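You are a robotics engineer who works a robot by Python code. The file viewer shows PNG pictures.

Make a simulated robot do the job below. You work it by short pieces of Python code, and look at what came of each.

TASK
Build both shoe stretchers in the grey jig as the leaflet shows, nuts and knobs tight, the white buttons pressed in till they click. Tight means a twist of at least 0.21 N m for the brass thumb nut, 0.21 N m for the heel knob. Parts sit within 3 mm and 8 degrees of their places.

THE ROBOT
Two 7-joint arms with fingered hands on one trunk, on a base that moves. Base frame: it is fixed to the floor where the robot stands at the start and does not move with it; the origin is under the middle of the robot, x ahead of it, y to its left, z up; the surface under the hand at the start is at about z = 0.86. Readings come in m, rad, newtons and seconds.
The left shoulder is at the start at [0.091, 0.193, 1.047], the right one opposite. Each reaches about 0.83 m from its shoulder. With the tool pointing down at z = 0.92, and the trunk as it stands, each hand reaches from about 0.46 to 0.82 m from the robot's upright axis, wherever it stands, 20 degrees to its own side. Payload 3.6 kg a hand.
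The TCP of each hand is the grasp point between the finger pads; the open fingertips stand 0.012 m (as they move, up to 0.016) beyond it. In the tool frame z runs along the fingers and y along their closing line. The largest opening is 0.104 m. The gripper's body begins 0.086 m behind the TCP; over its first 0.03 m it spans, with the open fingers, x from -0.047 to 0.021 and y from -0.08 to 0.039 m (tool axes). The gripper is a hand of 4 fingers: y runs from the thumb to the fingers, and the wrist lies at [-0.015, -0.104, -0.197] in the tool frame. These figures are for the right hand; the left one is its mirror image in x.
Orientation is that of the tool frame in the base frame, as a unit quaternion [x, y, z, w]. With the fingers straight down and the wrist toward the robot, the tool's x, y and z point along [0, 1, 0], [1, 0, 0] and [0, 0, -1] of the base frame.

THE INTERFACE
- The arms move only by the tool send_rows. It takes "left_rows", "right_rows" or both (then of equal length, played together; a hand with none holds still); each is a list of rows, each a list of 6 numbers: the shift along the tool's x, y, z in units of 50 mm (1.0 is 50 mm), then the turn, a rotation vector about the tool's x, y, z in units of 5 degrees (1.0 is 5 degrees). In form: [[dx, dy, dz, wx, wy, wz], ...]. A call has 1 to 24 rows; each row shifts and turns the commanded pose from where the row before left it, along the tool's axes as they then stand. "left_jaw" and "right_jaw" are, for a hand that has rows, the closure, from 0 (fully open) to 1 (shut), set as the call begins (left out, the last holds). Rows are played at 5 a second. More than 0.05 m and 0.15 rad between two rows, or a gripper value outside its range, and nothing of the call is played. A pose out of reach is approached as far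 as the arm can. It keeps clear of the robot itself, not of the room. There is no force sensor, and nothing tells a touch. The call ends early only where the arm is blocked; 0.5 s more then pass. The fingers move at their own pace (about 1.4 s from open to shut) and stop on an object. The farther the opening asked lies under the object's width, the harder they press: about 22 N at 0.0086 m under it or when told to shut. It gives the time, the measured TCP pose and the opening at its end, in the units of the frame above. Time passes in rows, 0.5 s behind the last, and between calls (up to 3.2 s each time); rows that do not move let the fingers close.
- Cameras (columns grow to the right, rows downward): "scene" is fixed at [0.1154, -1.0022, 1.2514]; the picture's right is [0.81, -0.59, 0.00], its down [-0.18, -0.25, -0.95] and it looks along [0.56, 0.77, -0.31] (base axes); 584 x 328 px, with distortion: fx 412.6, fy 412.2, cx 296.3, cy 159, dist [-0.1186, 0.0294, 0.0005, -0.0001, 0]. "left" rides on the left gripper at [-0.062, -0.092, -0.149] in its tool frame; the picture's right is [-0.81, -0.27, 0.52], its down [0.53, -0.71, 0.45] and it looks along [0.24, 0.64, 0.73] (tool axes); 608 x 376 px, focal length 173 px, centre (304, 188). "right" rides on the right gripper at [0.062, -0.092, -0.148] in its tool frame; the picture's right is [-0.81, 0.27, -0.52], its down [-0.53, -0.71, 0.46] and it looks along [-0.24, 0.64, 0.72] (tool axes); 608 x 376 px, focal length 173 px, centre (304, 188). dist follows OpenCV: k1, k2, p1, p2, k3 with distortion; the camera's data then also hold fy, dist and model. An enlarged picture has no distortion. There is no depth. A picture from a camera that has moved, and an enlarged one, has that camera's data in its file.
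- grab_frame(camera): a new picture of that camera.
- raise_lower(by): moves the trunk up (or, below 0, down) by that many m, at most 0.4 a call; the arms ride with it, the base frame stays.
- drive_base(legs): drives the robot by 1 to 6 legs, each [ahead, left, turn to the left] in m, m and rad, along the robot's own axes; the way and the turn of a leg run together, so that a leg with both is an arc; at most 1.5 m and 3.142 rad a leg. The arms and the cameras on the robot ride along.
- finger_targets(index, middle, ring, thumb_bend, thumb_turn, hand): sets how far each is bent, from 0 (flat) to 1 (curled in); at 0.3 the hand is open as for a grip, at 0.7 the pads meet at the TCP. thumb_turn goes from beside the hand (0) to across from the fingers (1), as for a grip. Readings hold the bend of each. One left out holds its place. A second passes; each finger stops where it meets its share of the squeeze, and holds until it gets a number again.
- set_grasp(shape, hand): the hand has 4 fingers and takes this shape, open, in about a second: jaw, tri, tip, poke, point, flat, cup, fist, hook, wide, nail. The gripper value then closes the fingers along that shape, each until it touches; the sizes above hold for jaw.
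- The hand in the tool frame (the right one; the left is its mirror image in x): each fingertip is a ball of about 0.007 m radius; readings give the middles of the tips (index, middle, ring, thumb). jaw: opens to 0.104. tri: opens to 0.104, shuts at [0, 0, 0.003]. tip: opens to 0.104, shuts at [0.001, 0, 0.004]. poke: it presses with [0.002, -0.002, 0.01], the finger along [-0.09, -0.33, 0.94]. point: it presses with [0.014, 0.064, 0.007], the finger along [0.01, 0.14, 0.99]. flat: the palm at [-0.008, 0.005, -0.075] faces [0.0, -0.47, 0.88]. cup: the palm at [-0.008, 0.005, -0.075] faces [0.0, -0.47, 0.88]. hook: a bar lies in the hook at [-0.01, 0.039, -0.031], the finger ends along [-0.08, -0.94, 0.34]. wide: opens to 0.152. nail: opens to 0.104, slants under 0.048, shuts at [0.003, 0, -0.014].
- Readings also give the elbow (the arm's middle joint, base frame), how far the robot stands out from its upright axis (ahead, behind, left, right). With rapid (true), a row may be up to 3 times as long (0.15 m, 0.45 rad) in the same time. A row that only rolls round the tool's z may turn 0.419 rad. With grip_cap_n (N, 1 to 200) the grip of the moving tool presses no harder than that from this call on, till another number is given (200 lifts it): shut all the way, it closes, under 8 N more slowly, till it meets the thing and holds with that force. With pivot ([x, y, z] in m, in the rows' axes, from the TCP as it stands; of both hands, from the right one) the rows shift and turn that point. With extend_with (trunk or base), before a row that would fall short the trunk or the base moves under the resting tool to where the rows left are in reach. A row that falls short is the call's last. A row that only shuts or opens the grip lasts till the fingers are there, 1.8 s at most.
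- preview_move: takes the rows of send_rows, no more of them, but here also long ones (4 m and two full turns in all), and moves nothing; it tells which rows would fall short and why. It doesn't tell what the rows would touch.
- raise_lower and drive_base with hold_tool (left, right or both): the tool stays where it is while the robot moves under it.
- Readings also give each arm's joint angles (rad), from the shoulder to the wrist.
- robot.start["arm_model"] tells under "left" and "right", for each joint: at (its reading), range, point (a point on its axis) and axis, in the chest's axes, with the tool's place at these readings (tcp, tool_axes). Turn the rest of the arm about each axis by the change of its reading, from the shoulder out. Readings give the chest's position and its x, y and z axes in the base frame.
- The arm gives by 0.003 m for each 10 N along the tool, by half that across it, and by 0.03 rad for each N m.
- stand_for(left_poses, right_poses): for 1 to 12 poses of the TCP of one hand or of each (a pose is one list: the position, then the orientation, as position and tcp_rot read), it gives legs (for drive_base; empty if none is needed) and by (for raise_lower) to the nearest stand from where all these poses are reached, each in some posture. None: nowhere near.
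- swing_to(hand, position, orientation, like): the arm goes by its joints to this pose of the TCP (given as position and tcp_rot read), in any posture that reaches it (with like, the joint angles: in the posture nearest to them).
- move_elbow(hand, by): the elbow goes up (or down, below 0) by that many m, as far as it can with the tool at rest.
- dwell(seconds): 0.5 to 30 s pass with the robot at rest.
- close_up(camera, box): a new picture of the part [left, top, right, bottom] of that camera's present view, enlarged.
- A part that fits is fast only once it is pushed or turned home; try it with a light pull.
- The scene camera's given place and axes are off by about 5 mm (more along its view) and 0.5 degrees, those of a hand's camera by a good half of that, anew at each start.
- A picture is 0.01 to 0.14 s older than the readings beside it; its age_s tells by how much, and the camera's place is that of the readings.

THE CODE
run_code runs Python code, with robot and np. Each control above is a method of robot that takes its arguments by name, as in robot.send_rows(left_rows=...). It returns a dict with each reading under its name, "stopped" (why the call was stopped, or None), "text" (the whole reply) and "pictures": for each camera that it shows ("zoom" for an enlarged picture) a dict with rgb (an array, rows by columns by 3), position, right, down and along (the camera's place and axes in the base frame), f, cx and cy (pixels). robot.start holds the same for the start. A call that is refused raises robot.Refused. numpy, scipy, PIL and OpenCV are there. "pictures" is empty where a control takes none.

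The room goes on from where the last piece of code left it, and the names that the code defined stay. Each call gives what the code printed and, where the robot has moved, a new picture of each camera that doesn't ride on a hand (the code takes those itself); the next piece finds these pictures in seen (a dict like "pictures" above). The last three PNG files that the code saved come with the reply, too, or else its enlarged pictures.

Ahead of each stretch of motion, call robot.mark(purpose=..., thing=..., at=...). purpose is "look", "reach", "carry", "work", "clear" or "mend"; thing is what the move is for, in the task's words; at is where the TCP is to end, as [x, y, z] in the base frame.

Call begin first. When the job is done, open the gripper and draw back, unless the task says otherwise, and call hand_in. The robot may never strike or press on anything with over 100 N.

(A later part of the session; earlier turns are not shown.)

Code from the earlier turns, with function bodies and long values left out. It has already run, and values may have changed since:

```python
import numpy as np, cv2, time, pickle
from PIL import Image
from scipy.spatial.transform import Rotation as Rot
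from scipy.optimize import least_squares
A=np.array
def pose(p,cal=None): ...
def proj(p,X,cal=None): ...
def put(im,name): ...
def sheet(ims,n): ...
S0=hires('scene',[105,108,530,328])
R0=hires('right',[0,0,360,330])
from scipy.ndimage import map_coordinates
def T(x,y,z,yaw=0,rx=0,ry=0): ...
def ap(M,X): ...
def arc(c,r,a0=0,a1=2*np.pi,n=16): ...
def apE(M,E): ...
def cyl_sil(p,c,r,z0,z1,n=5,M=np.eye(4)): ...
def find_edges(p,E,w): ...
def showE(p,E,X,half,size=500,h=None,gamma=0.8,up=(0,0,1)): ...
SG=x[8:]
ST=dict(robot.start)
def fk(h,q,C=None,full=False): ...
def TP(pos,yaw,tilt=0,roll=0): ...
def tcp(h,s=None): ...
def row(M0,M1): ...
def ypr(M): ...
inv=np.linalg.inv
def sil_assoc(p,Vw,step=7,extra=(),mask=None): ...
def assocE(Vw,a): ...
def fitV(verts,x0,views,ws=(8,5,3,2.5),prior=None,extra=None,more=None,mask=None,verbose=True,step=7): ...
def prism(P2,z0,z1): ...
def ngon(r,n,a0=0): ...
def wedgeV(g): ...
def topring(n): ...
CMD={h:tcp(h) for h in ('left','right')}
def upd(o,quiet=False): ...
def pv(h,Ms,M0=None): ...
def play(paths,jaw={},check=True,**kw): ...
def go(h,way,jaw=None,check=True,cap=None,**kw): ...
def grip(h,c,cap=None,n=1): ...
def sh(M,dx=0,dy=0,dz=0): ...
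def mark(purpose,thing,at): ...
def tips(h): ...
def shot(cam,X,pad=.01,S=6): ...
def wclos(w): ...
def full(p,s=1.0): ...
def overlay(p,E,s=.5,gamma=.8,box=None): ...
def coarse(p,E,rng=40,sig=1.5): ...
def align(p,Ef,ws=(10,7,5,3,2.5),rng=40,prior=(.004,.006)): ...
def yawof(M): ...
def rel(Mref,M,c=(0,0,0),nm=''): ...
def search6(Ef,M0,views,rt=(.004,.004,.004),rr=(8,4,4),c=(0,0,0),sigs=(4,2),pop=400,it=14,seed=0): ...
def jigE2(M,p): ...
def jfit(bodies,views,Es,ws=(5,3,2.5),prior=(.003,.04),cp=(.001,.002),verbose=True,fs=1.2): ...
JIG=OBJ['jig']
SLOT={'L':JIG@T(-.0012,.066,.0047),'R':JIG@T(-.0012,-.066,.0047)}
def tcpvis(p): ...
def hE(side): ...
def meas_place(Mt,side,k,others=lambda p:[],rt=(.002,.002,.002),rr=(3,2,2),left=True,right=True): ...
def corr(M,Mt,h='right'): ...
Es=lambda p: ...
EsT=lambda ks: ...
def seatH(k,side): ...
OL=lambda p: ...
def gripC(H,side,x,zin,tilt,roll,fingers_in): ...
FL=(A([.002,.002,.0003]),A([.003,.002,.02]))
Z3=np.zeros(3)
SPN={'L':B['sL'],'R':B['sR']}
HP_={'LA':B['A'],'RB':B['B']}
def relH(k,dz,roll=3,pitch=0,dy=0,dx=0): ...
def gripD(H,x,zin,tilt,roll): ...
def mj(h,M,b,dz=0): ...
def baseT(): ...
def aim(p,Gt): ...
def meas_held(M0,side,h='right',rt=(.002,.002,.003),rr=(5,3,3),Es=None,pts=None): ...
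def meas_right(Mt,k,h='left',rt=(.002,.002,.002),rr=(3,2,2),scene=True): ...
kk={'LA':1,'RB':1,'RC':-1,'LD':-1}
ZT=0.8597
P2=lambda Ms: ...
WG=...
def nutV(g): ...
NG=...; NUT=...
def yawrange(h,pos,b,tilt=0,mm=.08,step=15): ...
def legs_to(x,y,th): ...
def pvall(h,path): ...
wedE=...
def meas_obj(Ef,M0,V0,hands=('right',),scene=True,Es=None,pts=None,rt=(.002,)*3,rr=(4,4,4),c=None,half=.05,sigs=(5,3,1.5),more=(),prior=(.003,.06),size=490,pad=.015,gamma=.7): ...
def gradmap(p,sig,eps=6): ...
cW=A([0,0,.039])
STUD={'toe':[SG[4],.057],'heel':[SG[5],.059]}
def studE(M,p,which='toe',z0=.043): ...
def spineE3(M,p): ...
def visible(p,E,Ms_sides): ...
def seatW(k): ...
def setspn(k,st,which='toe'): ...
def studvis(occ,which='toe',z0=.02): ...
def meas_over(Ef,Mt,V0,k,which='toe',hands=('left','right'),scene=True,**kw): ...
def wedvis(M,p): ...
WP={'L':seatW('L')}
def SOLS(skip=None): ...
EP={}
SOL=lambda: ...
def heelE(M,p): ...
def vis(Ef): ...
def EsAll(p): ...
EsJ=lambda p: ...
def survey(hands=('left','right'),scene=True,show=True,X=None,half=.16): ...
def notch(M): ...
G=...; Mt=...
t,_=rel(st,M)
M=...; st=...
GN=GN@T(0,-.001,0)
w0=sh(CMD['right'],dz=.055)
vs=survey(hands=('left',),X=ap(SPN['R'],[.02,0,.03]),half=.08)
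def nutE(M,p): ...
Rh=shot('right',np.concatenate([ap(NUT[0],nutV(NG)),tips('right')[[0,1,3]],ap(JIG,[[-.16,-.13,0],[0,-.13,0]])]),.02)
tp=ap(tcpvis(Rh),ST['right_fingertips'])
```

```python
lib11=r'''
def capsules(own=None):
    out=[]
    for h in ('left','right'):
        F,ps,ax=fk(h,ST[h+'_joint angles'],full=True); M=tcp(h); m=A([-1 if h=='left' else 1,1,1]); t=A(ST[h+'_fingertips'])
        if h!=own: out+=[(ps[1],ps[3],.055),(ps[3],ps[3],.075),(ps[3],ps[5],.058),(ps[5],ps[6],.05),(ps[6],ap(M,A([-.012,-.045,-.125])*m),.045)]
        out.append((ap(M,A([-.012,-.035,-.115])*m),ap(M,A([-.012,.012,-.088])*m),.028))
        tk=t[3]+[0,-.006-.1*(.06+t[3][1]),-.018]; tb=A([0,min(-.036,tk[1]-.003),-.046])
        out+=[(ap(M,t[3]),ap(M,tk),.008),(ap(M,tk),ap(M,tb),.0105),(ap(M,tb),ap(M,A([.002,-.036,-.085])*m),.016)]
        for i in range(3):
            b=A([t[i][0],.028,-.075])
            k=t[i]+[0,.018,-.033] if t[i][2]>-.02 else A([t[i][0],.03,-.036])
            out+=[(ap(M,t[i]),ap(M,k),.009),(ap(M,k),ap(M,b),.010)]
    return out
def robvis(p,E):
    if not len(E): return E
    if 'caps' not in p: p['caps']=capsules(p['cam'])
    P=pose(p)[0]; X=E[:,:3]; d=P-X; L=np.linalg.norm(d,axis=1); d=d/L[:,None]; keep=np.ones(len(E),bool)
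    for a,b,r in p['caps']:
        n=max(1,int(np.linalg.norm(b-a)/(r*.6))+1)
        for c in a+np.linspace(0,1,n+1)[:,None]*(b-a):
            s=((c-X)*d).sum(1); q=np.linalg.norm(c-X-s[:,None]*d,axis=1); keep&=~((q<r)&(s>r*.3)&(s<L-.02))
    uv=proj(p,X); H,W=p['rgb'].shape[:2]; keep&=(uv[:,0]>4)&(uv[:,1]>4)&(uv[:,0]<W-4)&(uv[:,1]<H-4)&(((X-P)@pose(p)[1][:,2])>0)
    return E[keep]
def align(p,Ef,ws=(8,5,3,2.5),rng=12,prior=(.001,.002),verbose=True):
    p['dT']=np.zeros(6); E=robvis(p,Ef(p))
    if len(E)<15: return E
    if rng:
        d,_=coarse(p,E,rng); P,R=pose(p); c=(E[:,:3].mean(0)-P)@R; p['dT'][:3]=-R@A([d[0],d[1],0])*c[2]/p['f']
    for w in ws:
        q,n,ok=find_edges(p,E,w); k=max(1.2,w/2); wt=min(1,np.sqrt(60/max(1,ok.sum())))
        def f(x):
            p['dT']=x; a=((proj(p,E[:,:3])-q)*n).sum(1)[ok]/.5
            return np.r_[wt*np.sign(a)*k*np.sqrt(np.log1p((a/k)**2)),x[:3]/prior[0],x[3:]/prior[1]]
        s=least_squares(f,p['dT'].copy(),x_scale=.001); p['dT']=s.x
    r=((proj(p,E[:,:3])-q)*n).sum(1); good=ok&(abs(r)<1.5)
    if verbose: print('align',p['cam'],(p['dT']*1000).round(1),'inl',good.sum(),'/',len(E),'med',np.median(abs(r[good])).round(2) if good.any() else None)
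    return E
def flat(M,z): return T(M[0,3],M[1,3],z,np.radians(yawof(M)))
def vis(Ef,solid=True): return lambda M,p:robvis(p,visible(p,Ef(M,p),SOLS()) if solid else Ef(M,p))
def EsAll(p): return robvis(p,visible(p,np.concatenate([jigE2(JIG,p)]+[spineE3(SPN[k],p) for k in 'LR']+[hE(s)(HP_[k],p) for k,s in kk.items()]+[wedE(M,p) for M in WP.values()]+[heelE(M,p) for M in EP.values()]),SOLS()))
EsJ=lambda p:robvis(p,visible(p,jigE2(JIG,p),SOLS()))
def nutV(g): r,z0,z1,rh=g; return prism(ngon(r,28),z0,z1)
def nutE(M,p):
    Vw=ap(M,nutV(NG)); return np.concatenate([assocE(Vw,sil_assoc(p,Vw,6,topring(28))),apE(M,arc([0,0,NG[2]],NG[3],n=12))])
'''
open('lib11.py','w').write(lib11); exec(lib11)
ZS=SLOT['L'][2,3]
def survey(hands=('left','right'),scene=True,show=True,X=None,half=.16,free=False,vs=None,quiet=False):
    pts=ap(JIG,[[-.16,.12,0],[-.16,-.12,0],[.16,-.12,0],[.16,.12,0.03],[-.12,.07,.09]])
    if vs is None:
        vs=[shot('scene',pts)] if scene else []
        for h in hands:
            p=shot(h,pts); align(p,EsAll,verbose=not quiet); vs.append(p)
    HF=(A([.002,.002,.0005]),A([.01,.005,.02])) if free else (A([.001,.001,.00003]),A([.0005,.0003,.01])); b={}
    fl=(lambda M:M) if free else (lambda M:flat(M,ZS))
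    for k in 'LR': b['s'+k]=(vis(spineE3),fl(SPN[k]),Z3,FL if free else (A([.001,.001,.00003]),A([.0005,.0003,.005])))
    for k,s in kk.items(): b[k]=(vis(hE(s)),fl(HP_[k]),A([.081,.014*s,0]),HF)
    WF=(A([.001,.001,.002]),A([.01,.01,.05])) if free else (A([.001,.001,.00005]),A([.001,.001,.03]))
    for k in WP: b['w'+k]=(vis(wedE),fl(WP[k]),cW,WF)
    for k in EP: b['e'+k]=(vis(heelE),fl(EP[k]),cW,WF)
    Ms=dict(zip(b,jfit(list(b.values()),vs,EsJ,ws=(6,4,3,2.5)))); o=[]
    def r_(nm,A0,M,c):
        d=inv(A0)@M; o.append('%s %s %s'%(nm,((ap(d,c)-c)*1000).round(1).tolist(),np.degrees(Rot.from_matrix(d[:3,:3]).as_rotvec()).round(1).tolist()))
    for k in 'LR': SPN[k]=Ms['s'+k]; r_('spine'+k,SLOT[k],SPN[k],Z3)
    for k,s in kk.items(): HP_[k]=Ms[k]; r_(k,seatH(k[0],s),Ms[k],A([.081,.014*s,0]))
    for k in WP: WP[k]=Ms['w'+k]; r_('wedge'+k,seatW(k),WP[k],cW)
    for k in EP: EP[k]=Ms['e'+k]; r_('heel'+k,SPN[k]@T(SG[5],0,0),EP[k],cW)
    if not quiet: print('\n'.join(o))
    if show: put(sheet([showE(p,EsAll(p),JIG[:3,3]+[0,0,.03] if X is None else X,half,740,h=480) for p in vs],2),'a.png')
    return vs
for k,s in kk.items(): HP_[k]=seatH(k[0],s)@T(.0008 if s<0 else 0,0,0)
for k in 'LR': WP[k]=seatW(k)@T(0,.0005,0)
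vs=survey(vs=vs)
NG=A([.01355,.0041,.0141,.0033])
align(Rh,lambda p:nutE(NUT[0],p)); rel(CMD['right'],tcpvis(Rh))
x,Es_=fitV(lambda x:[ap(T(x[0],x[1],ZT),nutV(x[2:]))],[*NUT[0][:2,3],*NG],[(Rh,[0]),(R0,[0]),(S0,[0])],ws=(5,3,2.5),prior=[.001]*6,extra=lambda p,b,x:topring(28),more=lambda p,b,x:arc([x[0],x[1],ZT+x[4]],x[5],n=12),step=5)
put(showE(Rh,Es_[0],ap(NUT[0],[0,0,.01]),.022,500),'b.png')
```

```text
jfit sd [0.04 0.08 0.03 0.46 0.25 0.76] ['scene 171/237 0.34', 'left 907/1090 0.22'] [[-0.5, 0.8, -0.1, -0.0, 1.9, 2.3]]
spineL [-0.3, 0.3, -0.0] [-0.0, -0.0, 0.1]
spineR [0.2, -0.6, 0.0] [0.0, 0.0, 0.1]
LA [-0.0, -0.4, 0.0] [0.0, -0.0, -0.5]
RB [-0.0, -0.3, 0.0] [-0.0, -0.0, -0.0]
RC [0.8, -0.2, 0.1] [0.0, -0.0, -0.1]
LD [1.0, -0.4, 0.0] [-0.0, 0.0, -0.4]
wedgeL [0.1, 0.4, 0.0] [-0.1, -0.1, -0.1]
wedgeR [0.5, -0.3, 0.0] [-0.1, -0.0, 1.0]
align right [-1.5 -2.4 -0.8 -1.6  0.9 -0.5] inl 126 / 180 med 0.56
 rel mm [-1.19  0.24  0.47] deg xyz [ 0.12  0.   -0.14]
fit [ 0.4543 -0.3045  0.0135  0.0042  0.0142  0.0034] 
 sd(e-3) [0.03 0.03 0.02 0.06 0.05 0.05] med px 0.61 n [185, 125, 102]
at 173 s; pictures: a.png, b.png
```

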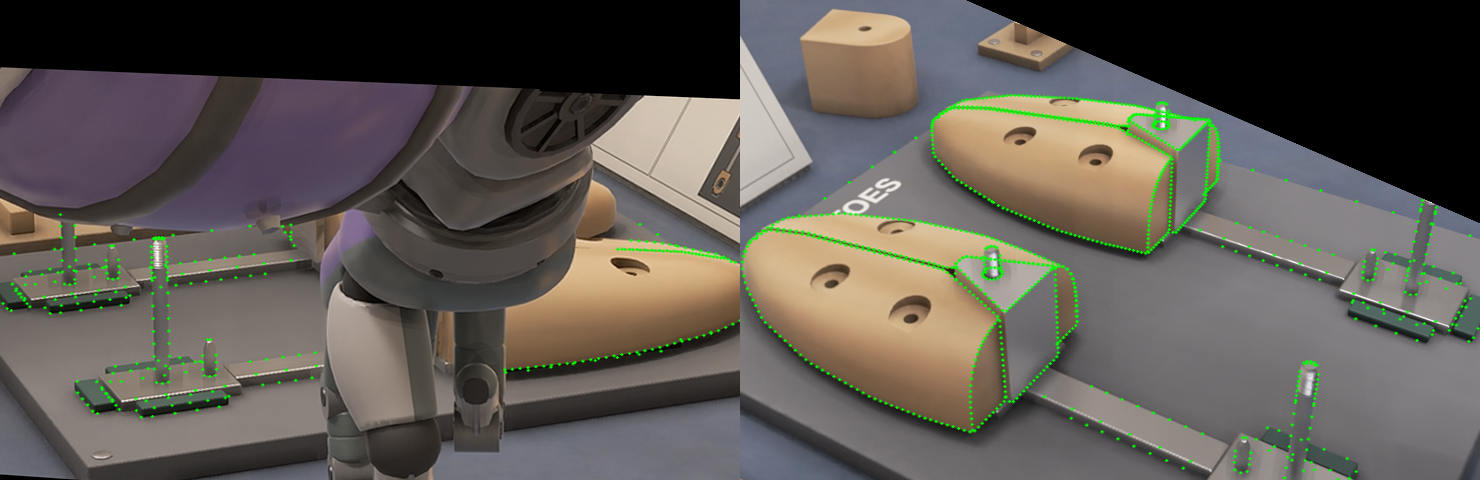

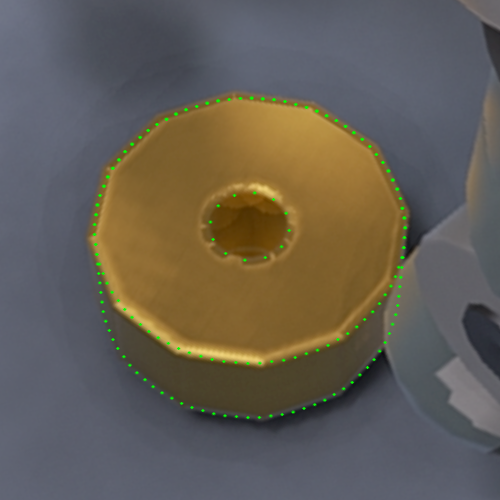

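```python
NG=A([.0137,.0042,.0142,.0035])
GN=TP(ap(NUT[0],[0,0,.0143]),70)@T(0,-.0012,0)
G0=aim(Rh,GN)
go('right',G0,v=.015,ease=(1,2))
grip('right',1.0,cap=12)
print((tips('right')-NUT[0][:3,3])[[0,1,3]]*1000)
def nutat(k,dz,yaw,which='toe'): return T(*ap(SPN[k],[STUD[which][0],0,dz]),np.radians(yaw))
Mg=T(*NUT[0][:3,3],np.radians(70))
Mt=nutat('L',.0625,125); G=Mt@inv(Mg)@G0
mark('carry','brass thumb nut',sh(G,dz=-.006))
u=sh(G0); u[2,3]=.975; g2=G.copy(); g2[2,3]=.975
go('right',[u,g2,G],v=.042,blend=[.045,.015],ease=(3,5))
def meas_over(Ef,Mt,V0,k,which='toe',hands=('left','right'),scene=True,**kw):
    pts=np.concatenate([ap(SPN[k],[[-.13,0,0],[.12,.04,0],[.12,-.04,0]]),ap(JIG,[[0,.1,0],[0,-.1,0]])])
    sv=studvis([(Mt,V0)],which)
    Ms,vs=meas_obj(vis(Ef),Mt,V0,hands,scene,EsAll,pts,more=[(vis(sv),SPN[k],A([STUD[which][0],0,.05]),(A([.0004,.0004,.0001]),A([.0005,.0005,.001])))],**kw)
    st=Ms[1]@T(STUD[which][0],0,0); rel(SPN[k],Ms[1],(STUD[which][0],0,.05),'stud'); d=inv(st)@Ms[0]
    print('FOOT mm',(d[:3,3]*1000).round(2),'axis lean deg (x,y)',np.degrees(d[:2,2]).round(2),'yaw',yawof(d).round(1))
    print('tips',(ap(inv(Ms[0])@tcpvis(vs[-1]),ST[vs[-1]['cam']+'_fingertips'])*1000).round(1)[[0,1,3]].tolist())
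    return Ms[0],st,vs
cN=A([0,0,.009]); RP=(.003,A([.06,.06,.001]))
M,st,vs=meas_over(nutE,Mt,nutV(NG),'L',c=cN,rt=(.0015,)*3,rr=(3,3,.01),sigs=(3,1.5),prior=RP,half=.032)
```

```text
t=173.9 right [ 0.4531 -0.3048  0.8747] ypr [69.61 -0.06  0.34] err mm [0.3 0.6 0.2] mrad [-1.  7. -4.] w 0.0463 q [ 1.64  1.66 -1.47  2.04  2.06 -0.89 -1.12]
t=175.8 right [ 0.4528 -0.303   0.8748] ypr [69.49 -0.04  0.23] err mm [0.  2.4 0.3] mrad [-1.  5. -6.] w 0.0193 q [ 1.63  1.66 -1.47  2.04  2.06 -0.88 -1.12]
[[ -4.2859  19.6114  11.7236]
 [ 11.6079  13.8792  10.3569]
 [ -8.3613 -16.1251  12.3142]]
t=179.4 right [0.6028 0.0561 0.9539] ypr [124.8    0.43   0.23] err mm [0.4 0.8 0. ] mrad [ 2.  6. -1.] w 0.0194 q [ 1.94  0.26 -1.39  1.17  2.03 -1.48 -1.29]
align left [-0.3  0.7 -0.3  0.1  2.   2.2] inl 547 / 668 med 0.18
align right [ 0.5 -0.9 -0.9 -0.7 -4.  -1.4] inl 743 / 1503 med 0.72
jfit sd [0.06 0.04 0.07 3.27 3.63 1.  ] ['scene 39/64 0.84', 'left 513/623 0.23', 'right 605/1139 0.96'] [[-0.3, 0.7, -0.2, 0.1, 2.1, 2.3], [0.3, -1.0, -0.9, -0.4, -5.3, -2.5]]
stud rel mm [ 0.07 -0.02 -0.11] deg xyz [-0.  0. -0.]
FOOT mm [ 1.06 -1.4  62.32] axis lean deg (x,y) [-2.09  5.1 ] yaw 128.2
tips [[16.9, 9.1, 11.3], [17.2, -7.8, 10.5], [-17.9, 0.5, 8.7]]
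at 179 s; pictures: scene, a.png
```

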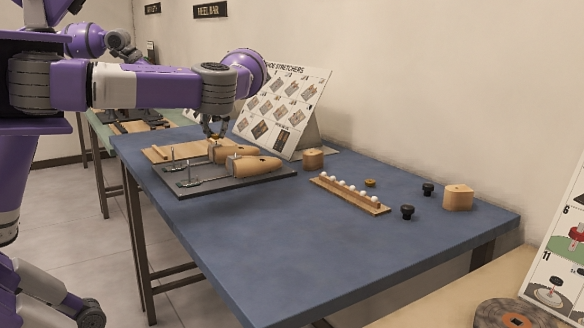

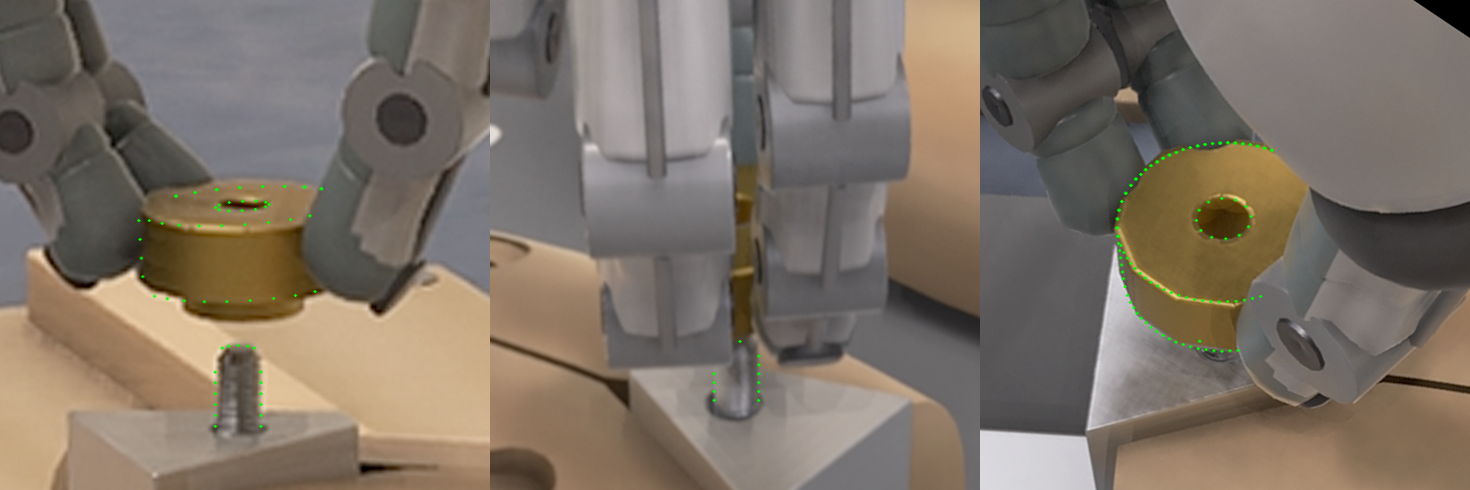

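```python
Rh=vs[-1]; Rh['dT']=np.zeros(6); print(Rh['rgb'].shape)
put(overlay(Rh,EsAll(Rh),.6),'a.png')
```

```text
(1333, 1818, 3)
at 179 s; pictures: a.png
```

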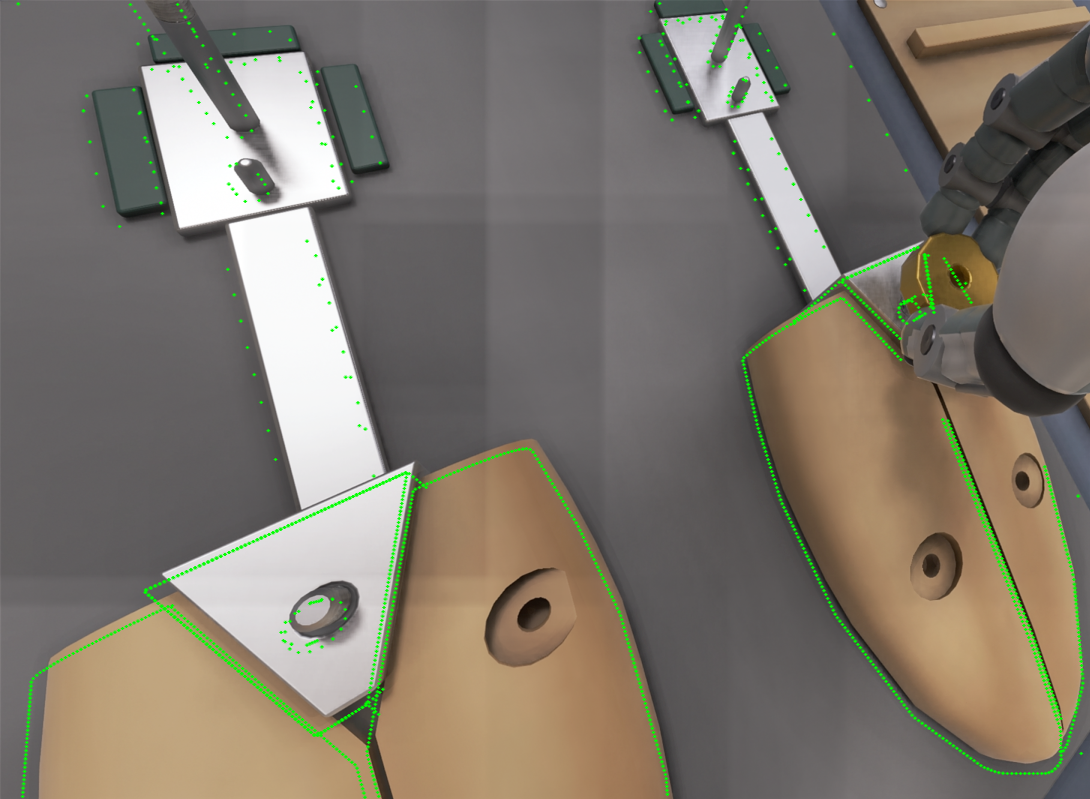

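```python
lib12=r'''
def find_edges(p,E,w):
    if not len(E): return np.zeros((0,2)),np.zeros((0,2)),np.zeros(0,bool)
    if 'sm' not in p: p['sm']=cv2.GaussianBlur(p['rgb'].astype(np.float32),(0,0),0.9)
    im=p['sm']; uv=proj(p,E[:,:3]); t=proj(p,E[:,:3]+1e-4*E[:,3:])-uv; t/=np.linalg.norm(t,axis=1)[:,None]+1e-12; n=np.stack([-t[:,1],t[:,0]],1)
    P,R=pose(p); c=(E[:,:3]-P)@R; D=np.linalg.norm(c,axis=1); sc=np.clip(p['f']/D*(D/np.abs(c[:,2]))**1.5/1000/3.5,1,4)[:,None]
    s=np.arange(-w-1,w+1.01,0.25); a=np.arange(-2,2.1,1.)
    Q=uv[:,None,None]+s[None,:,None,None]*(n*sc)[:,None,None]+a[None,None,:,None]*t[:,None,None]-.5
    pr=np.stack([map_coordinates(im[...,c],[Q[...,1],Q[...,0]],order=1,mode='nearest').mean(2) for c in range(3)],-1)
    g=np.linalg.norm(pr[:,8:]-pr[:,:-8],axis=-1); ss=s[4:-4]
    k=(g**.7*np.exp(-.5*(ss/(w*1.2))**2)).argmax(1); i=np.arange(len(k))
    ok=(k>0)&(k<len(ss)-1)&(g[i,k]>3.5)&(uv[:,0]>3)&(uv[:,1]>3)&(uv[:,0]<im.shape[1]-3)&(uv[:,1]<im.shape[0]-3)
    ww=np.clip(g-0.75*g[i,k][:,None],0,None)*(np.abs(ss[None]-ss[k][:,None])<=1.6); d=(ww*ss).sum(1)/(ww.sum(1)+1e-9)
    return uv+d[:,None]*n*sc,n/sc,ok
def thin(E,d=.0025):
    _,i=np.unique(np.round(E[:,:3]/d).astype(int),axis=0,return_index=True); return E[np.sort(i)]
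def align(p,Ef,ws=(6,4,3,2.5),rng=12,prior=(.001,.002),verbose=True):
    p['dT']=np.zeros(6); E=thin(robvis(p,Ef(p)))
    if len(E)<15: return E
    if rng:
        q=full(p,.4); q.pop('sm',None); P=pose(p)[0]
        M=search6(lambda M,_:E,np.eye(4),[q],rt=(.0015,)*3,rr=(.2,.2,.2),c=P,sigs=(4,1.2),pop=200,it=8); Mi=inv(M)
        p['dT']=np.r_[ap(Mi,P)-P,Rot.from_matrix(Mi[:3,:3]).as_rotvec()]
    for w in ws:
        q,n,ok=find_edges(p,E,w); k=max(1.2,w/2); wt=min(1,np.sqrt(100/max(1,ok.sum())))
        def f(x):
            p['dT']=x; a=((proj(p,E[:,:3])-q)*n).sum(1)[ok]/.5
            return np.r_[wt*np.sign(a)*k*np.sqrt(np.log1p((a/k)**2)),x[:3]/prior[0],x[3:]/prior[1]]
        s=least_squares(f,p['dT'].copy(),x_scale=.001); p['dT']=s.x
    r=((proj(p,E[:,:3])-q)*n).sum(1); good=ok&(abs(r)<1.5)
    if verbose: print('align',p['cam'],(p['dT']*1000).round(1),'inl',good.sum(),'/',len(E),'med',np.median(abs(r[good])).round(2) if good.any() else None)
    return E
def EsAll(p): return robvis(p,visible(p,thin(np.concatenate([jigE2(JIG,p)]+[spineE3(SPN[k],p) for k in 'LR']+[hE(s)(HP_[k],p) for k,s in kk.items()]+[wedE(M,p) for M in WP.values()]+[heelE(M,p) for M in EP.values()])),SOLS()))
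def hubE2(p,M,r,z1,head):
    P=ap(inv(M),pose(p)[0]); a=np.arctan2(P[1],P[0])
    return visible(p,np.concatenate([apE(M,arc([0,0,0],r,a-1.35,a+1.35,13)),cyl_sil(p,(0,0),r,.0007,z1,max(3,int(z1/.001)),M)]),[(M,head)])
NH=.0078
def nutE(M,p):
    Vw=ap(M,nutV(NG)); return np.concatenate([assocE(Vw,sil_assoc(p,Vw,5,topring(28))),apE(M,arc([0,0,NG[2]],NG[3],n=12)),hubE2(p,M,NH,.0035,nutV(NG))])
'''
open('lib12.py','w').write(lib12); exec(lib12)
for p in vs: p.pop('sm',None)
for p in vs[1:]: align(p,EsAll)
def refit(Ef,M,vs,c,prior,rt,rr,half,sigs=(3,1.5),gamma=.7):
    M=search6(vis(Ef),M,vs,rt=rt,rr=rr,c=c,sigs=sigs); M,=jfit([(vis(Ef),M,c,prior)],vs,EsAll,ws=(4,3,2.5))
    put(sheet([showE(p,vis(Ef)(M,p),ap(M,c),half,490,gamma=gamma) for p in vs],3),'a.png'); return M
def foot(st,M):
    d=inv(st)@M; print('FOOT mm',(d[:3,3]*1000).round(2),'axis lean deg (x,y)',np.degrees(d[:2,2]).round(2)); return d[:3,3]*1000
M=refit(nutE,Mt,vs,cN,RP,(.0015,)*3,(2,2,.01),.024); foot(st,M)
```

```text
align left [-0.3  0.7 -0.3 -0.   2.1  2.2] inl 477 / 573 med 0.18
align right [ 1.7 -1.3  0.4 -2.2  0.3  0.4] inl 570 / 717 med 0.43
jfit sd [0.06 0.05 0.05 3.8  4.82 1.  ] ['scene 48/66 0.51', 'left 440/550 0.23', 'right 606/799 0.52'] [[-0.3, 0.7, -0.2, -0.0, 2.2, 2.3], [1.7, -1.3, 0.4, -2.3, 0.5, 0.5]]
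FOOT mm [ 1.16 -0.98 62.49] axis lean deg (x,y) [-1.33  3.25]
at 179 s; pictures: a.png
```

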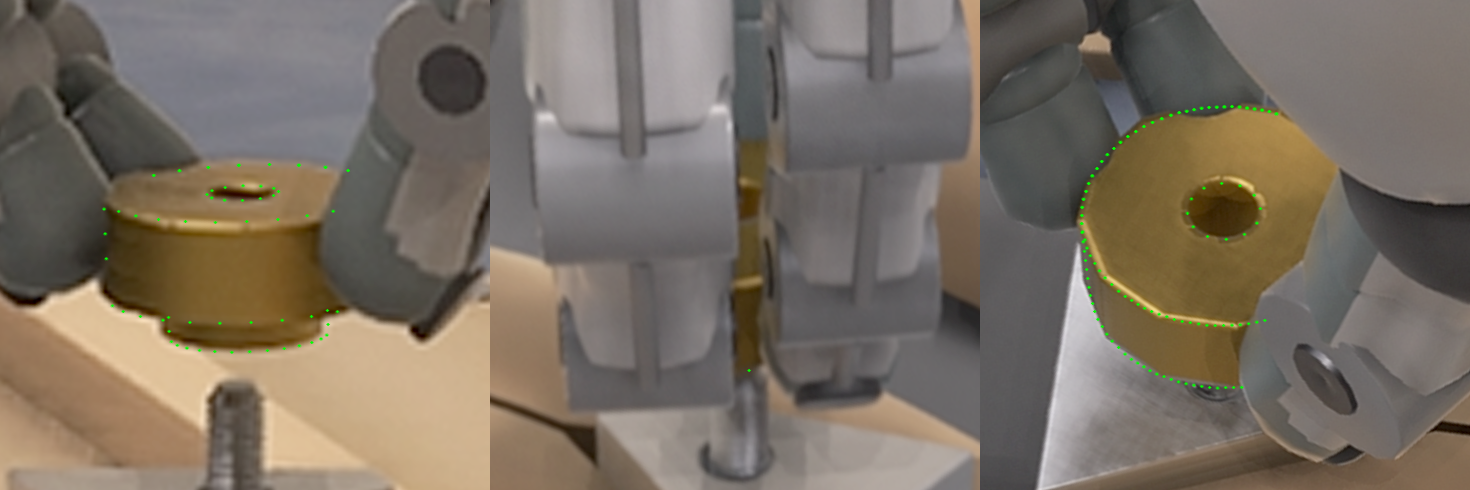

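View leaf.png

```text
The path leaf.png is not an absolute path, it should start with `/`. Maybe you meant /leaf.png?
```

```python
import inspect, os
print(os.getcwd())
s=open('lib6.py').read(); print(s[:1800])
print(cN,cW,RP)
im=Image.open('leaf.png'); print(im.size); im.save('b.png')
p=shot('scene',[CMD['right'][:3,3]],pad=.06); put(showE(p,None,CMD['right'][:3,3]-[0,0,.015],.05,700),'a.png')
print(ST['text'] if 'text' in ST else ST.keys())
```

```text
/workdir/runs/start0

CMD={h:tcp(h) for h in ('left','right')}
LOG=[]
    u=np.cum
[0.    0.    0.009] [0.    0.    0.039] (0.003, array([0.06 , 0.06 , 0.001]))
(584, 327)
time: 179.4
left_position: [0.5245, 0.3329, 1.019]
left_tcp_rot: [0.845, 0.535, 0.001, -0.001]
left_width: 0.0567
left_shape: tri
left_bend: [0.48, 0.49, 0.95, 0.48, 1.0]
left_fingertips: [[-0.0091, 0.0351, 0.0051], [0.01, 0.0346, 0.004], [0.0249, -0.0064, -0.0553], [-0.0005, -0.0361, 0.0028]]
left_joint angles: [0.888, 1.716, -0.281, 2.187, 1.648, -0.946, 0.161]
left_elbow: [0.1814, 0.5201, 1.2046]
right_position: [0.6028, 0.0561, 0.9539]
right_tcp_rot: [-0.299, 0.954, 0.003, -0.003]
right_width: 0.0194
right_shape: tri
right_bend: [0.63, 0.63, 1.0, 0.61, 1.0]
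right_fingertips: [[0.0089, 0.0161, 0.0034], [-0.008, 0.0163, 0.0047], [-0.0246, -0.0052, -0.0649], [0.0002, -0.0188, 0.0028]]
right_joint angles: [1.944, 0.26, -1.389, 1.166, 2.028, -1.477, -1.29]
right_elbow: [0.4697, -0.2264, 1.1276]
right joints allow a turn about the tool's z of: [4.189, -1.047]
trunk travel left (down, up): [-0.395, 0.141]
robot x, y, heading: [0.0916, 0.0169, -0.001]
stands out: [0.642, 0.26, 0.572, 0.317]
chest position: [0.1483, 0.0196, 1.172]
chest axes: [[0.8782, -0.001, -0.4783], [0.0011, 1.0, 0.0], [0.4783, -0.0005, 0.8782]]
at 179 s; pictures: b.png, a.png
```

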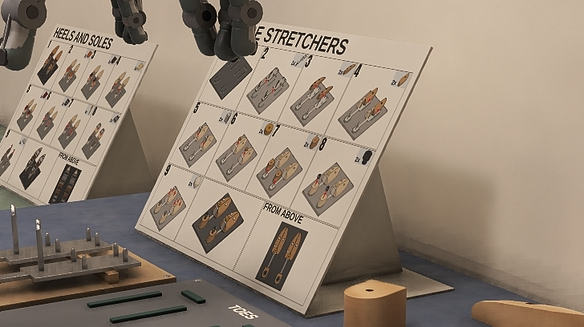

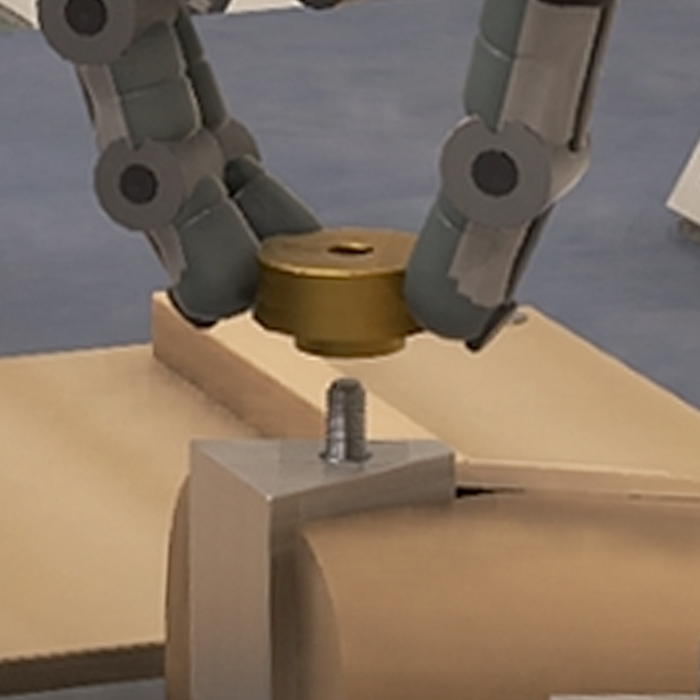

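```python
d=inv(st)@M
off=st[:3,:3]@A([-d[0,3],-d[1,3],0])*.8
G0=sh(CMD['right'],off[0],off[1],0)
G1=sh(G0,dz=-.0075)
mark('carry','brass thumb nut',G1)
Mb=M.copy(); Cb=CMD['right'].copy()
go('right',[sh(G0,dz=-.002),G1],v=.003,blend=.001,ease=(0,1))
Mt=CMD['right']@inv(Cb)@flat(Mb,Mb[2,3])
M,st,vs=meas_over(nutE,Mt,nutV(NG),'L','toe',hands=('right',),c=cN,half=.035,rr=(3,3,.1),prior=(.003,A([.04,.04,.001])))
```

```text
t=180.4 right [0.6026 0.0575 0.9481] ypr [124.66   0.43   0.23] err mm [1.1 1.4 1.7] mrad [ 2.  6. -4.] w 0.02 q [ 1.93  0.26 -1.39  1.16  2.02 -1.47 -1.3 ]
align right [ 0.9 -1.7  0.6 -2.8 -0.1  2.3] inl 577 / 706 med 0.45
jfit sd [0.06 0.05 0.05 4.08 4.96 1.  ] ['scene 62/81 0.48', 'right 592/798 0.53'] [[0.9, -1.7, 0.6, -2.9, 0.0, 2.4]]
stud rel mm [ 0.02  0.   -0.  ] deg xyz [ 0.  0. -0.]
FOOT mm [ 1.36 -0.02 56.32] axis lean deg (x,y) [-0.72  1.88] yaw 128.2
tips [[16.3, 9.5, 11.2], [16.0, -8.6, 11.9], [-18.3, 1.5, 10.6]]
at 180 s; pictures: scene, a.png
```

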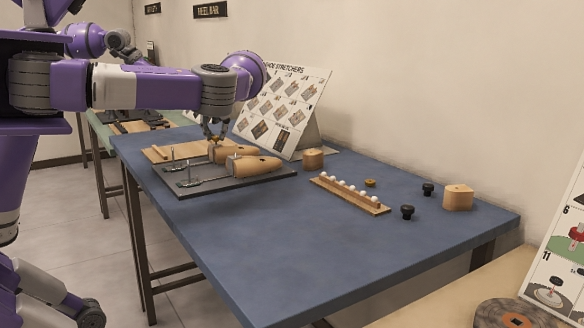

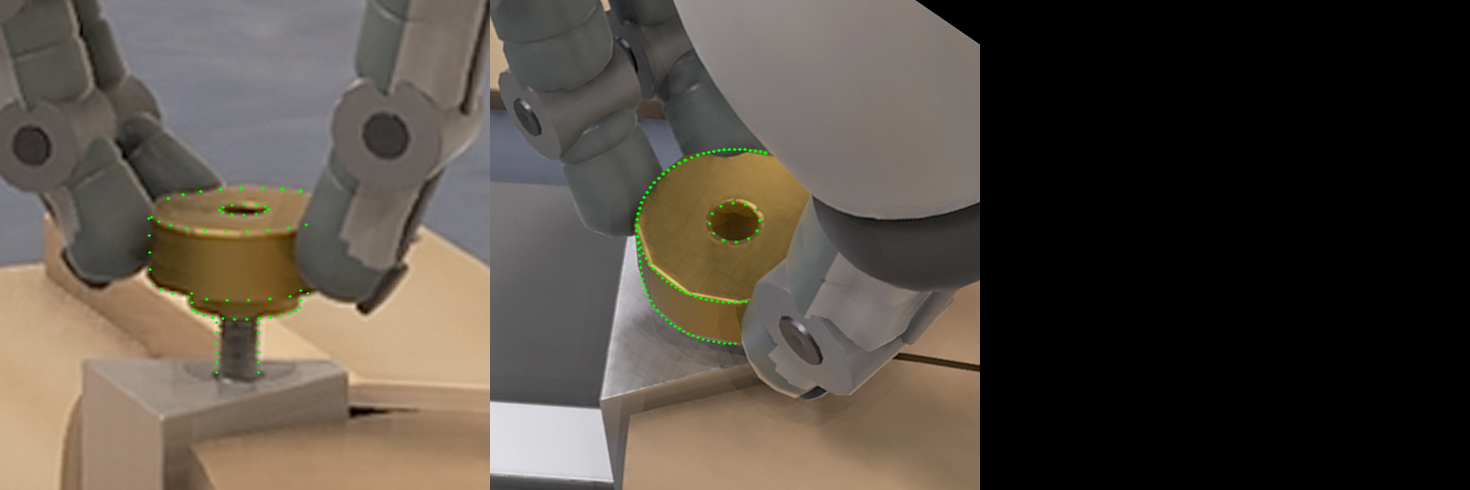

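```python
d=inv(st)@M
off=st[:3,:3]@A([-d[0,3],-d[1,3],0])
G0=sh(CMD['right'],off[0],off[1],0)
G1=sh(G0,dz=-.002)
mark('carry','brass thumb nut',G1)
Mb=M.copy(); Cb=CMD['right'].copy()
play({'right':[G0,G1]})
Mt=CMD['right']@inv(Cb)@flat(Mb,Mb[2,3])
M,st,vs=meas_over(nutE,Mt,nutV(NG),'L','toe',hands=('right',),c=cN,half=.035,rr=(3,3,.1),prior=(.003,A([.04,.04,.001])))
```

```text
t=181.0 right [0.6021 0.0579 0.9442] ypr [124.66   0.32   0.26] err mm [ 2.   1.7 -0.2] mrad [ 0.  6. -4.] w 0.02 q [ 1.93  0.26 -1.39  1.17  2.01 -1.46 -1.29]
align right [ 1.  -2.4  0.2 -2.4 -0.4  1. ] inl 562 / 699 med 0.43
jfit sd [0.06 0.05 0.05 3.89 4.96 1.  ] ['scene 56/82 0.70', 'right 597/805 0.52'] [[1.0, -2.4, 0.2, -2.4, -0.5, 1.0]]
stud rel mm [ 0.11 -0.04  0.  ] deg xyz [0. 0. 0.]
FOOT mm [ 0.19 -0.28 54.29] axis lean deg (x,y) [-2.51  2.54] yaw 128.1
tips [[16.7, 9.4, 11.8], [16.4, -8.7, 12.2], [-17.9, 1.4, 10.1]]
at 181 s; pictures: scene, a.png
```

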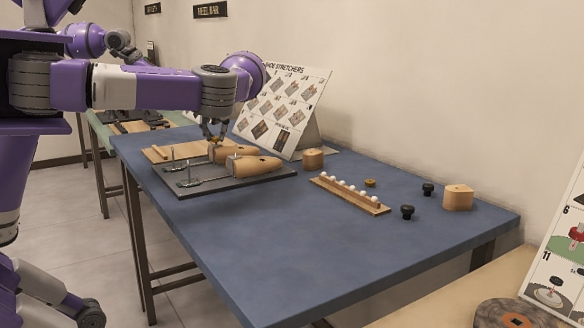

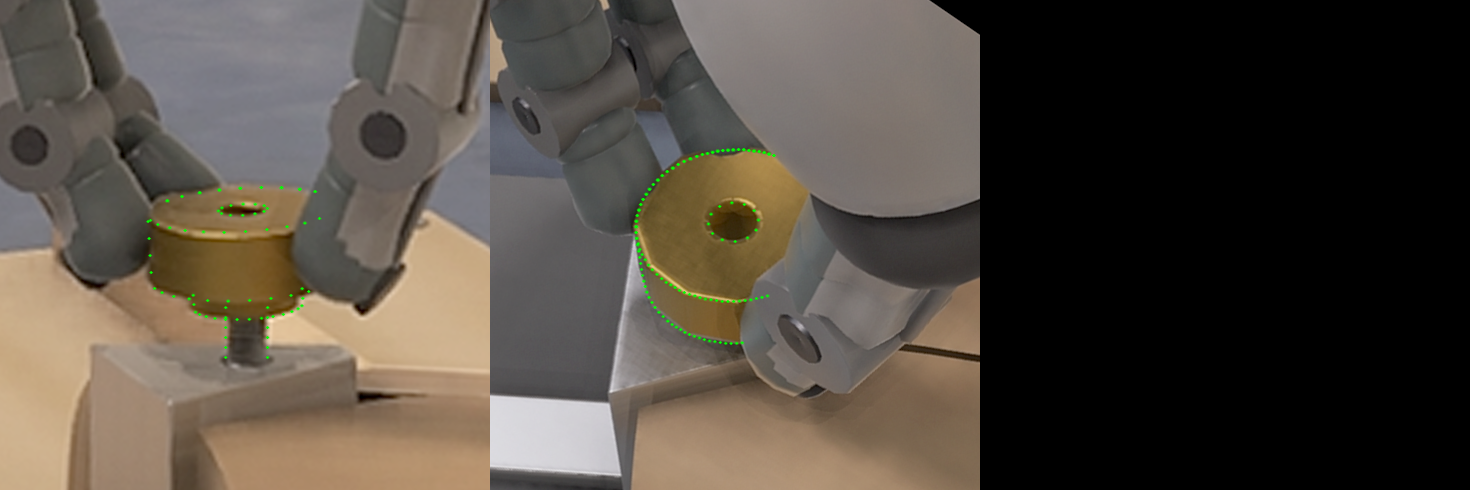

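```python
def nutmeas(k,Mt,hands=('right',),**kw):
    return meas_over(nutE,Mt,nutV(NG),k,'toe',hands=hands,c=cN,half=.035,rr=(2,2,.1),prior=(.003,A([.03,.03,.001])),**kw)
G1=sh(CMD['right'],dz=-.0025)
mark('carry','brass thumb nut',G1)
Mb=M.copy(); Cb=CMD['right'].copy()
play({'right':[sh(G1,dz=.001),G1]})
Mt=CMD['right']@inv(Cb)@flat(Mb,Mb[2,3])
M,st,vs=nutmeas('L',Mt); print(tcpvis(vs[-1])[:3,3],CMD['right'][:3,3])
```

```text
t=181.8 right [0.601  0.0562 0.9433] ypr [124.69   0.43   0.23] err mm [0.9 0.  1.4] mrad [ 2.  6. -3.] w 0.0203 q [ 1.92  0.26 -1.39  1.17  2.01 -1.46 -1.3 ]
align right [ 0.5 -2.  -0.9 -2.8  0.5 -0.9] inl 558 / 694 med 0.45
jfit sd [0.06 0.05 0.06 4.16 5.12 1.  ] ['scene 55/75 0.53', 'right 585/773 0.54'] [[0.5, -1.9, -0.9, -2.9, 0.6, -0.9]]
stud rel mm [-0.02  0.01 -0.  ] deg xyz [-0. -0.  0.]
FOOT mm [ 0.47 -0.36 50.88] axis lean deg (x,y) [-2.46  2.09] yaw 128.1
tips [[16.5, 9.7, 11.8], [16.2, -8.4, 12.1], [-18.5, 1.1, 9.9]]
[0.6016 0.057  0.9415] [0.6001 0.0562 0.9419]
at 182 s; pictures: scene, a.png
```

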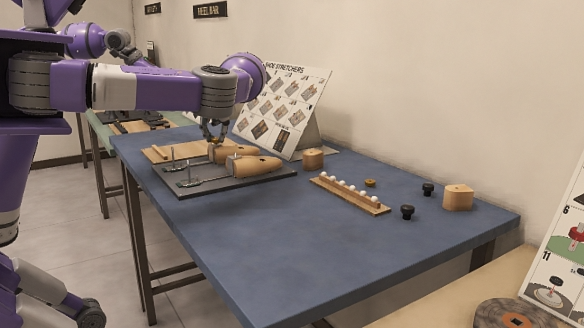

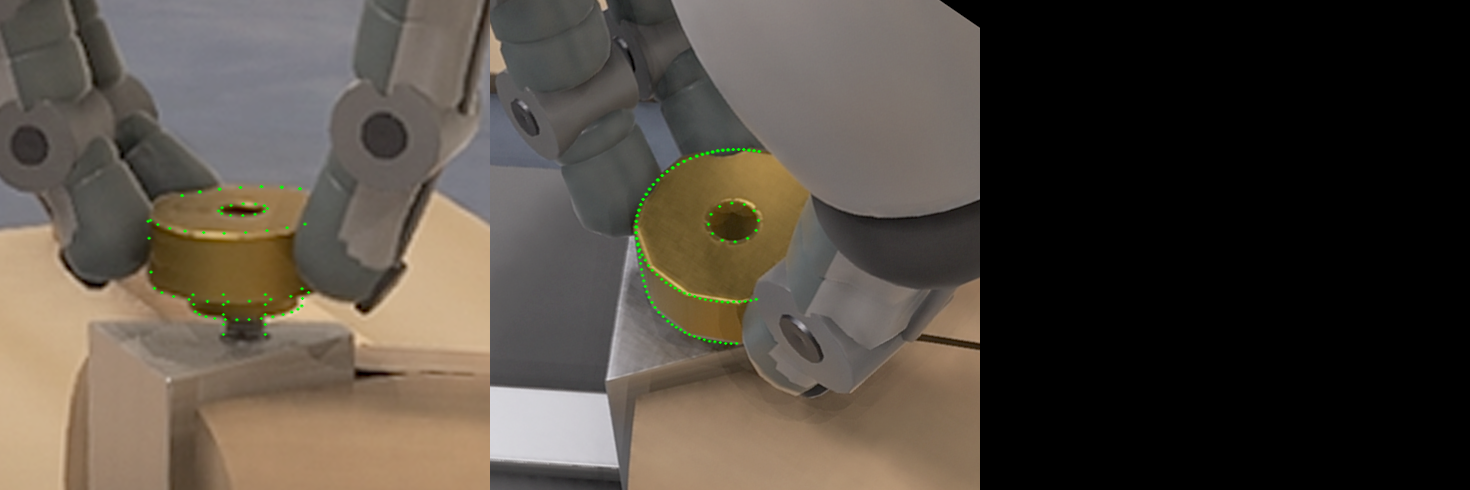

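```python
G1=sh(CMD['right'],dx=-.0003,dy=.0003,dz=-.0027)
mark('carry','brass thumb nut',G1)
Mb=M.copy(); Cb=CMD['right'].copy()
play({'right':[sh(G1,dz=.001),G1]})
Mt=CMD['right']@inv(Cb)@flat(Mb,Mb[2,3])
M,st,vs=nutmeas('L',sh(Mt,dz=.0005)); print(tcpvis(vs[-1])[:3,3],CMD['right'][:3,3])
```

```text
t=182.5 right [0.6018 0.0571 0.9411] ypr [124.69   0.4    0.12] err mm [2.  0.6 1.9] mrad [ 3.  4. -3.] w 0.0199 q [ 1.92  0.26 -1.39  1.17  2.01 -1.46 -1.3 ]
align right [ 1.3 -1.6  0.3 -3.2 -0.4 -0.1] inl 560 / 698 med 0.53
jfit sd [0.06 0.05 0.06 4.04 4.84 1.  ] ['scene 52/77 0.57', 'right 562/785 0.63'] [[1.3, -1.6, 0.4, -3.4, -0.3, -0.1]]
stud rel mm [-0.17  0.07  0.  ] deg xyz [ 0.  0. -0.]
FOOT mm [ 0.6  -0.72 49.84] axis lean deg (x,y) [-1.15  2.41] yaw 128.1
tips [[16.5, 9.7, 11.3], [16.3, -8.4, 12.0], [-18.5, 1.1, 9.9]]
[0.6018 0.0568 0.9404] [0.5998 0.0565 0.9392]
at 183 s; pictures: scene, a.png
```

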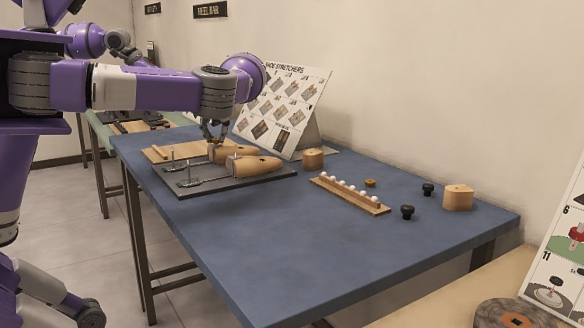

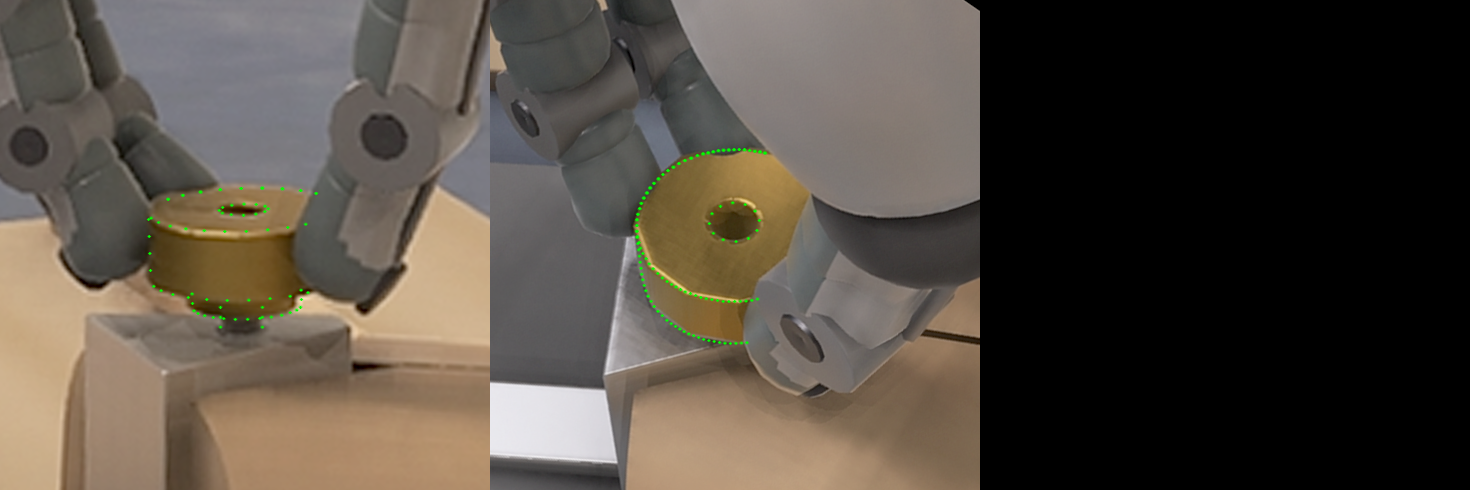

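```python
def roll(M0,deg,step=20,dz=0,ease=(1,1)):
    """poses that roll about the tool's z (clockwise from above >0)"""
    n=1
    prof=lambda n:np.minimum(1,np.minimum((np.arange(n)+1)/(ease[0]+1),(n-np.arange(n))/(ease[1]+1)))
    while prof(n).sum()*step<abs(deg): n+=1
    u=np.cumsum(prof(n)); u/=u[-1]
    return [M0@T(0,0,-dz*a,np.radians(deg*a)) for a in u]
print(ypr(CMD['right']))
P=roll(CMD['right'],190,step=14,dz=0)
print(len(P),pv('right',P))
P2=roll(CMD['right'],190,step=14,dz=-.0006); print(pv('right',P2) if 0 else '')
try: print(pv('right',P2))
except Exception as e: print('refused',e)
print(pv('right',roll(CMD['right'],230,step=20)))
print(pv('right',roll(CMD['right'],-50,step=20)))
```

```text
[124.8617   0.1214  -0.0029]
15 every row is in reach

every row is in reach
every row is in reach
every row is in reach
at 183 s; pictures: scene
```

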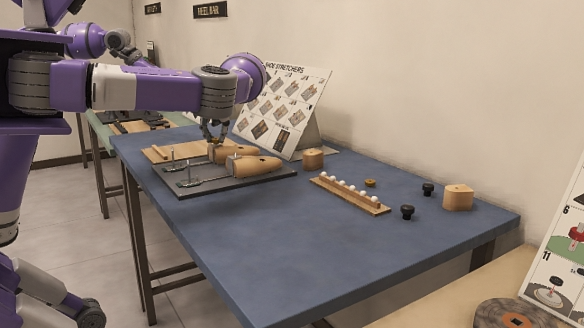

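```python
def torows(M0,Ms):
    Ms=[M0]+list(Ms); return [[float(np.round(a,7))+0.0 for a in row(a,b)] for a,b in zip(Ms,Ms[1:])]
mark('work','brass thumb nut',CMD['right'])
play({'right':P})
Mt=nutat('L',.0495,yawof(M)-190)
M,st,vs=nutmeas('L',Mt,hands=('left','right')); print(tcpvis(vs[-1])[:3,3],CMD['right'][:3,3])
```

```text
t=185.9 right [0.6022 0.0577 0.9393] ypr [-65.4   -0.42   0.21] err mm [2.4 1.2 0.1] mrad [ 6. -1. -5.] w 0.0198 q [ 2.15 -0.04 -1.74  1.4   1.32 -1.94  2.53]
align left [ 0.8  1.7  0.2 -0.9  3.9  0.8] inl 437 / 529 med 0.31
align right [-1.2  2.5  0.1 -2.7 -0.5 12.4] inl 333 / 400 med 0.34
jfit sd [0.06 0.04 0.06 4.67 4.32 1.  ] ['scene 22/46 1.03', 'left 409/528 0.41', 'right 375/486 0.40'] [[0.9, 1.7, 0.3, -0.7, 4.2, 0.8], [-1.2, 2.5, 0.1, -2.8, -0.5, 12.3]]
stud rel mm [-0.06  0.02 -0.  ] deg xyz [-0. -0.  0.]
FOOT mm [ 0.22 -0.21 48.85] axis lean deg (x,y) [ 0.45 -2.17] yaw -61.9
tips [[15.6, 10.0, 11.2], [14.7, -8.8, 12.7], [-18.8, 1.5, 10.9]]
[0.6023 0.0577 0.9399] [0.5998 0.0565 0.9392]
at 186 s; pictures: scene, a.png
```

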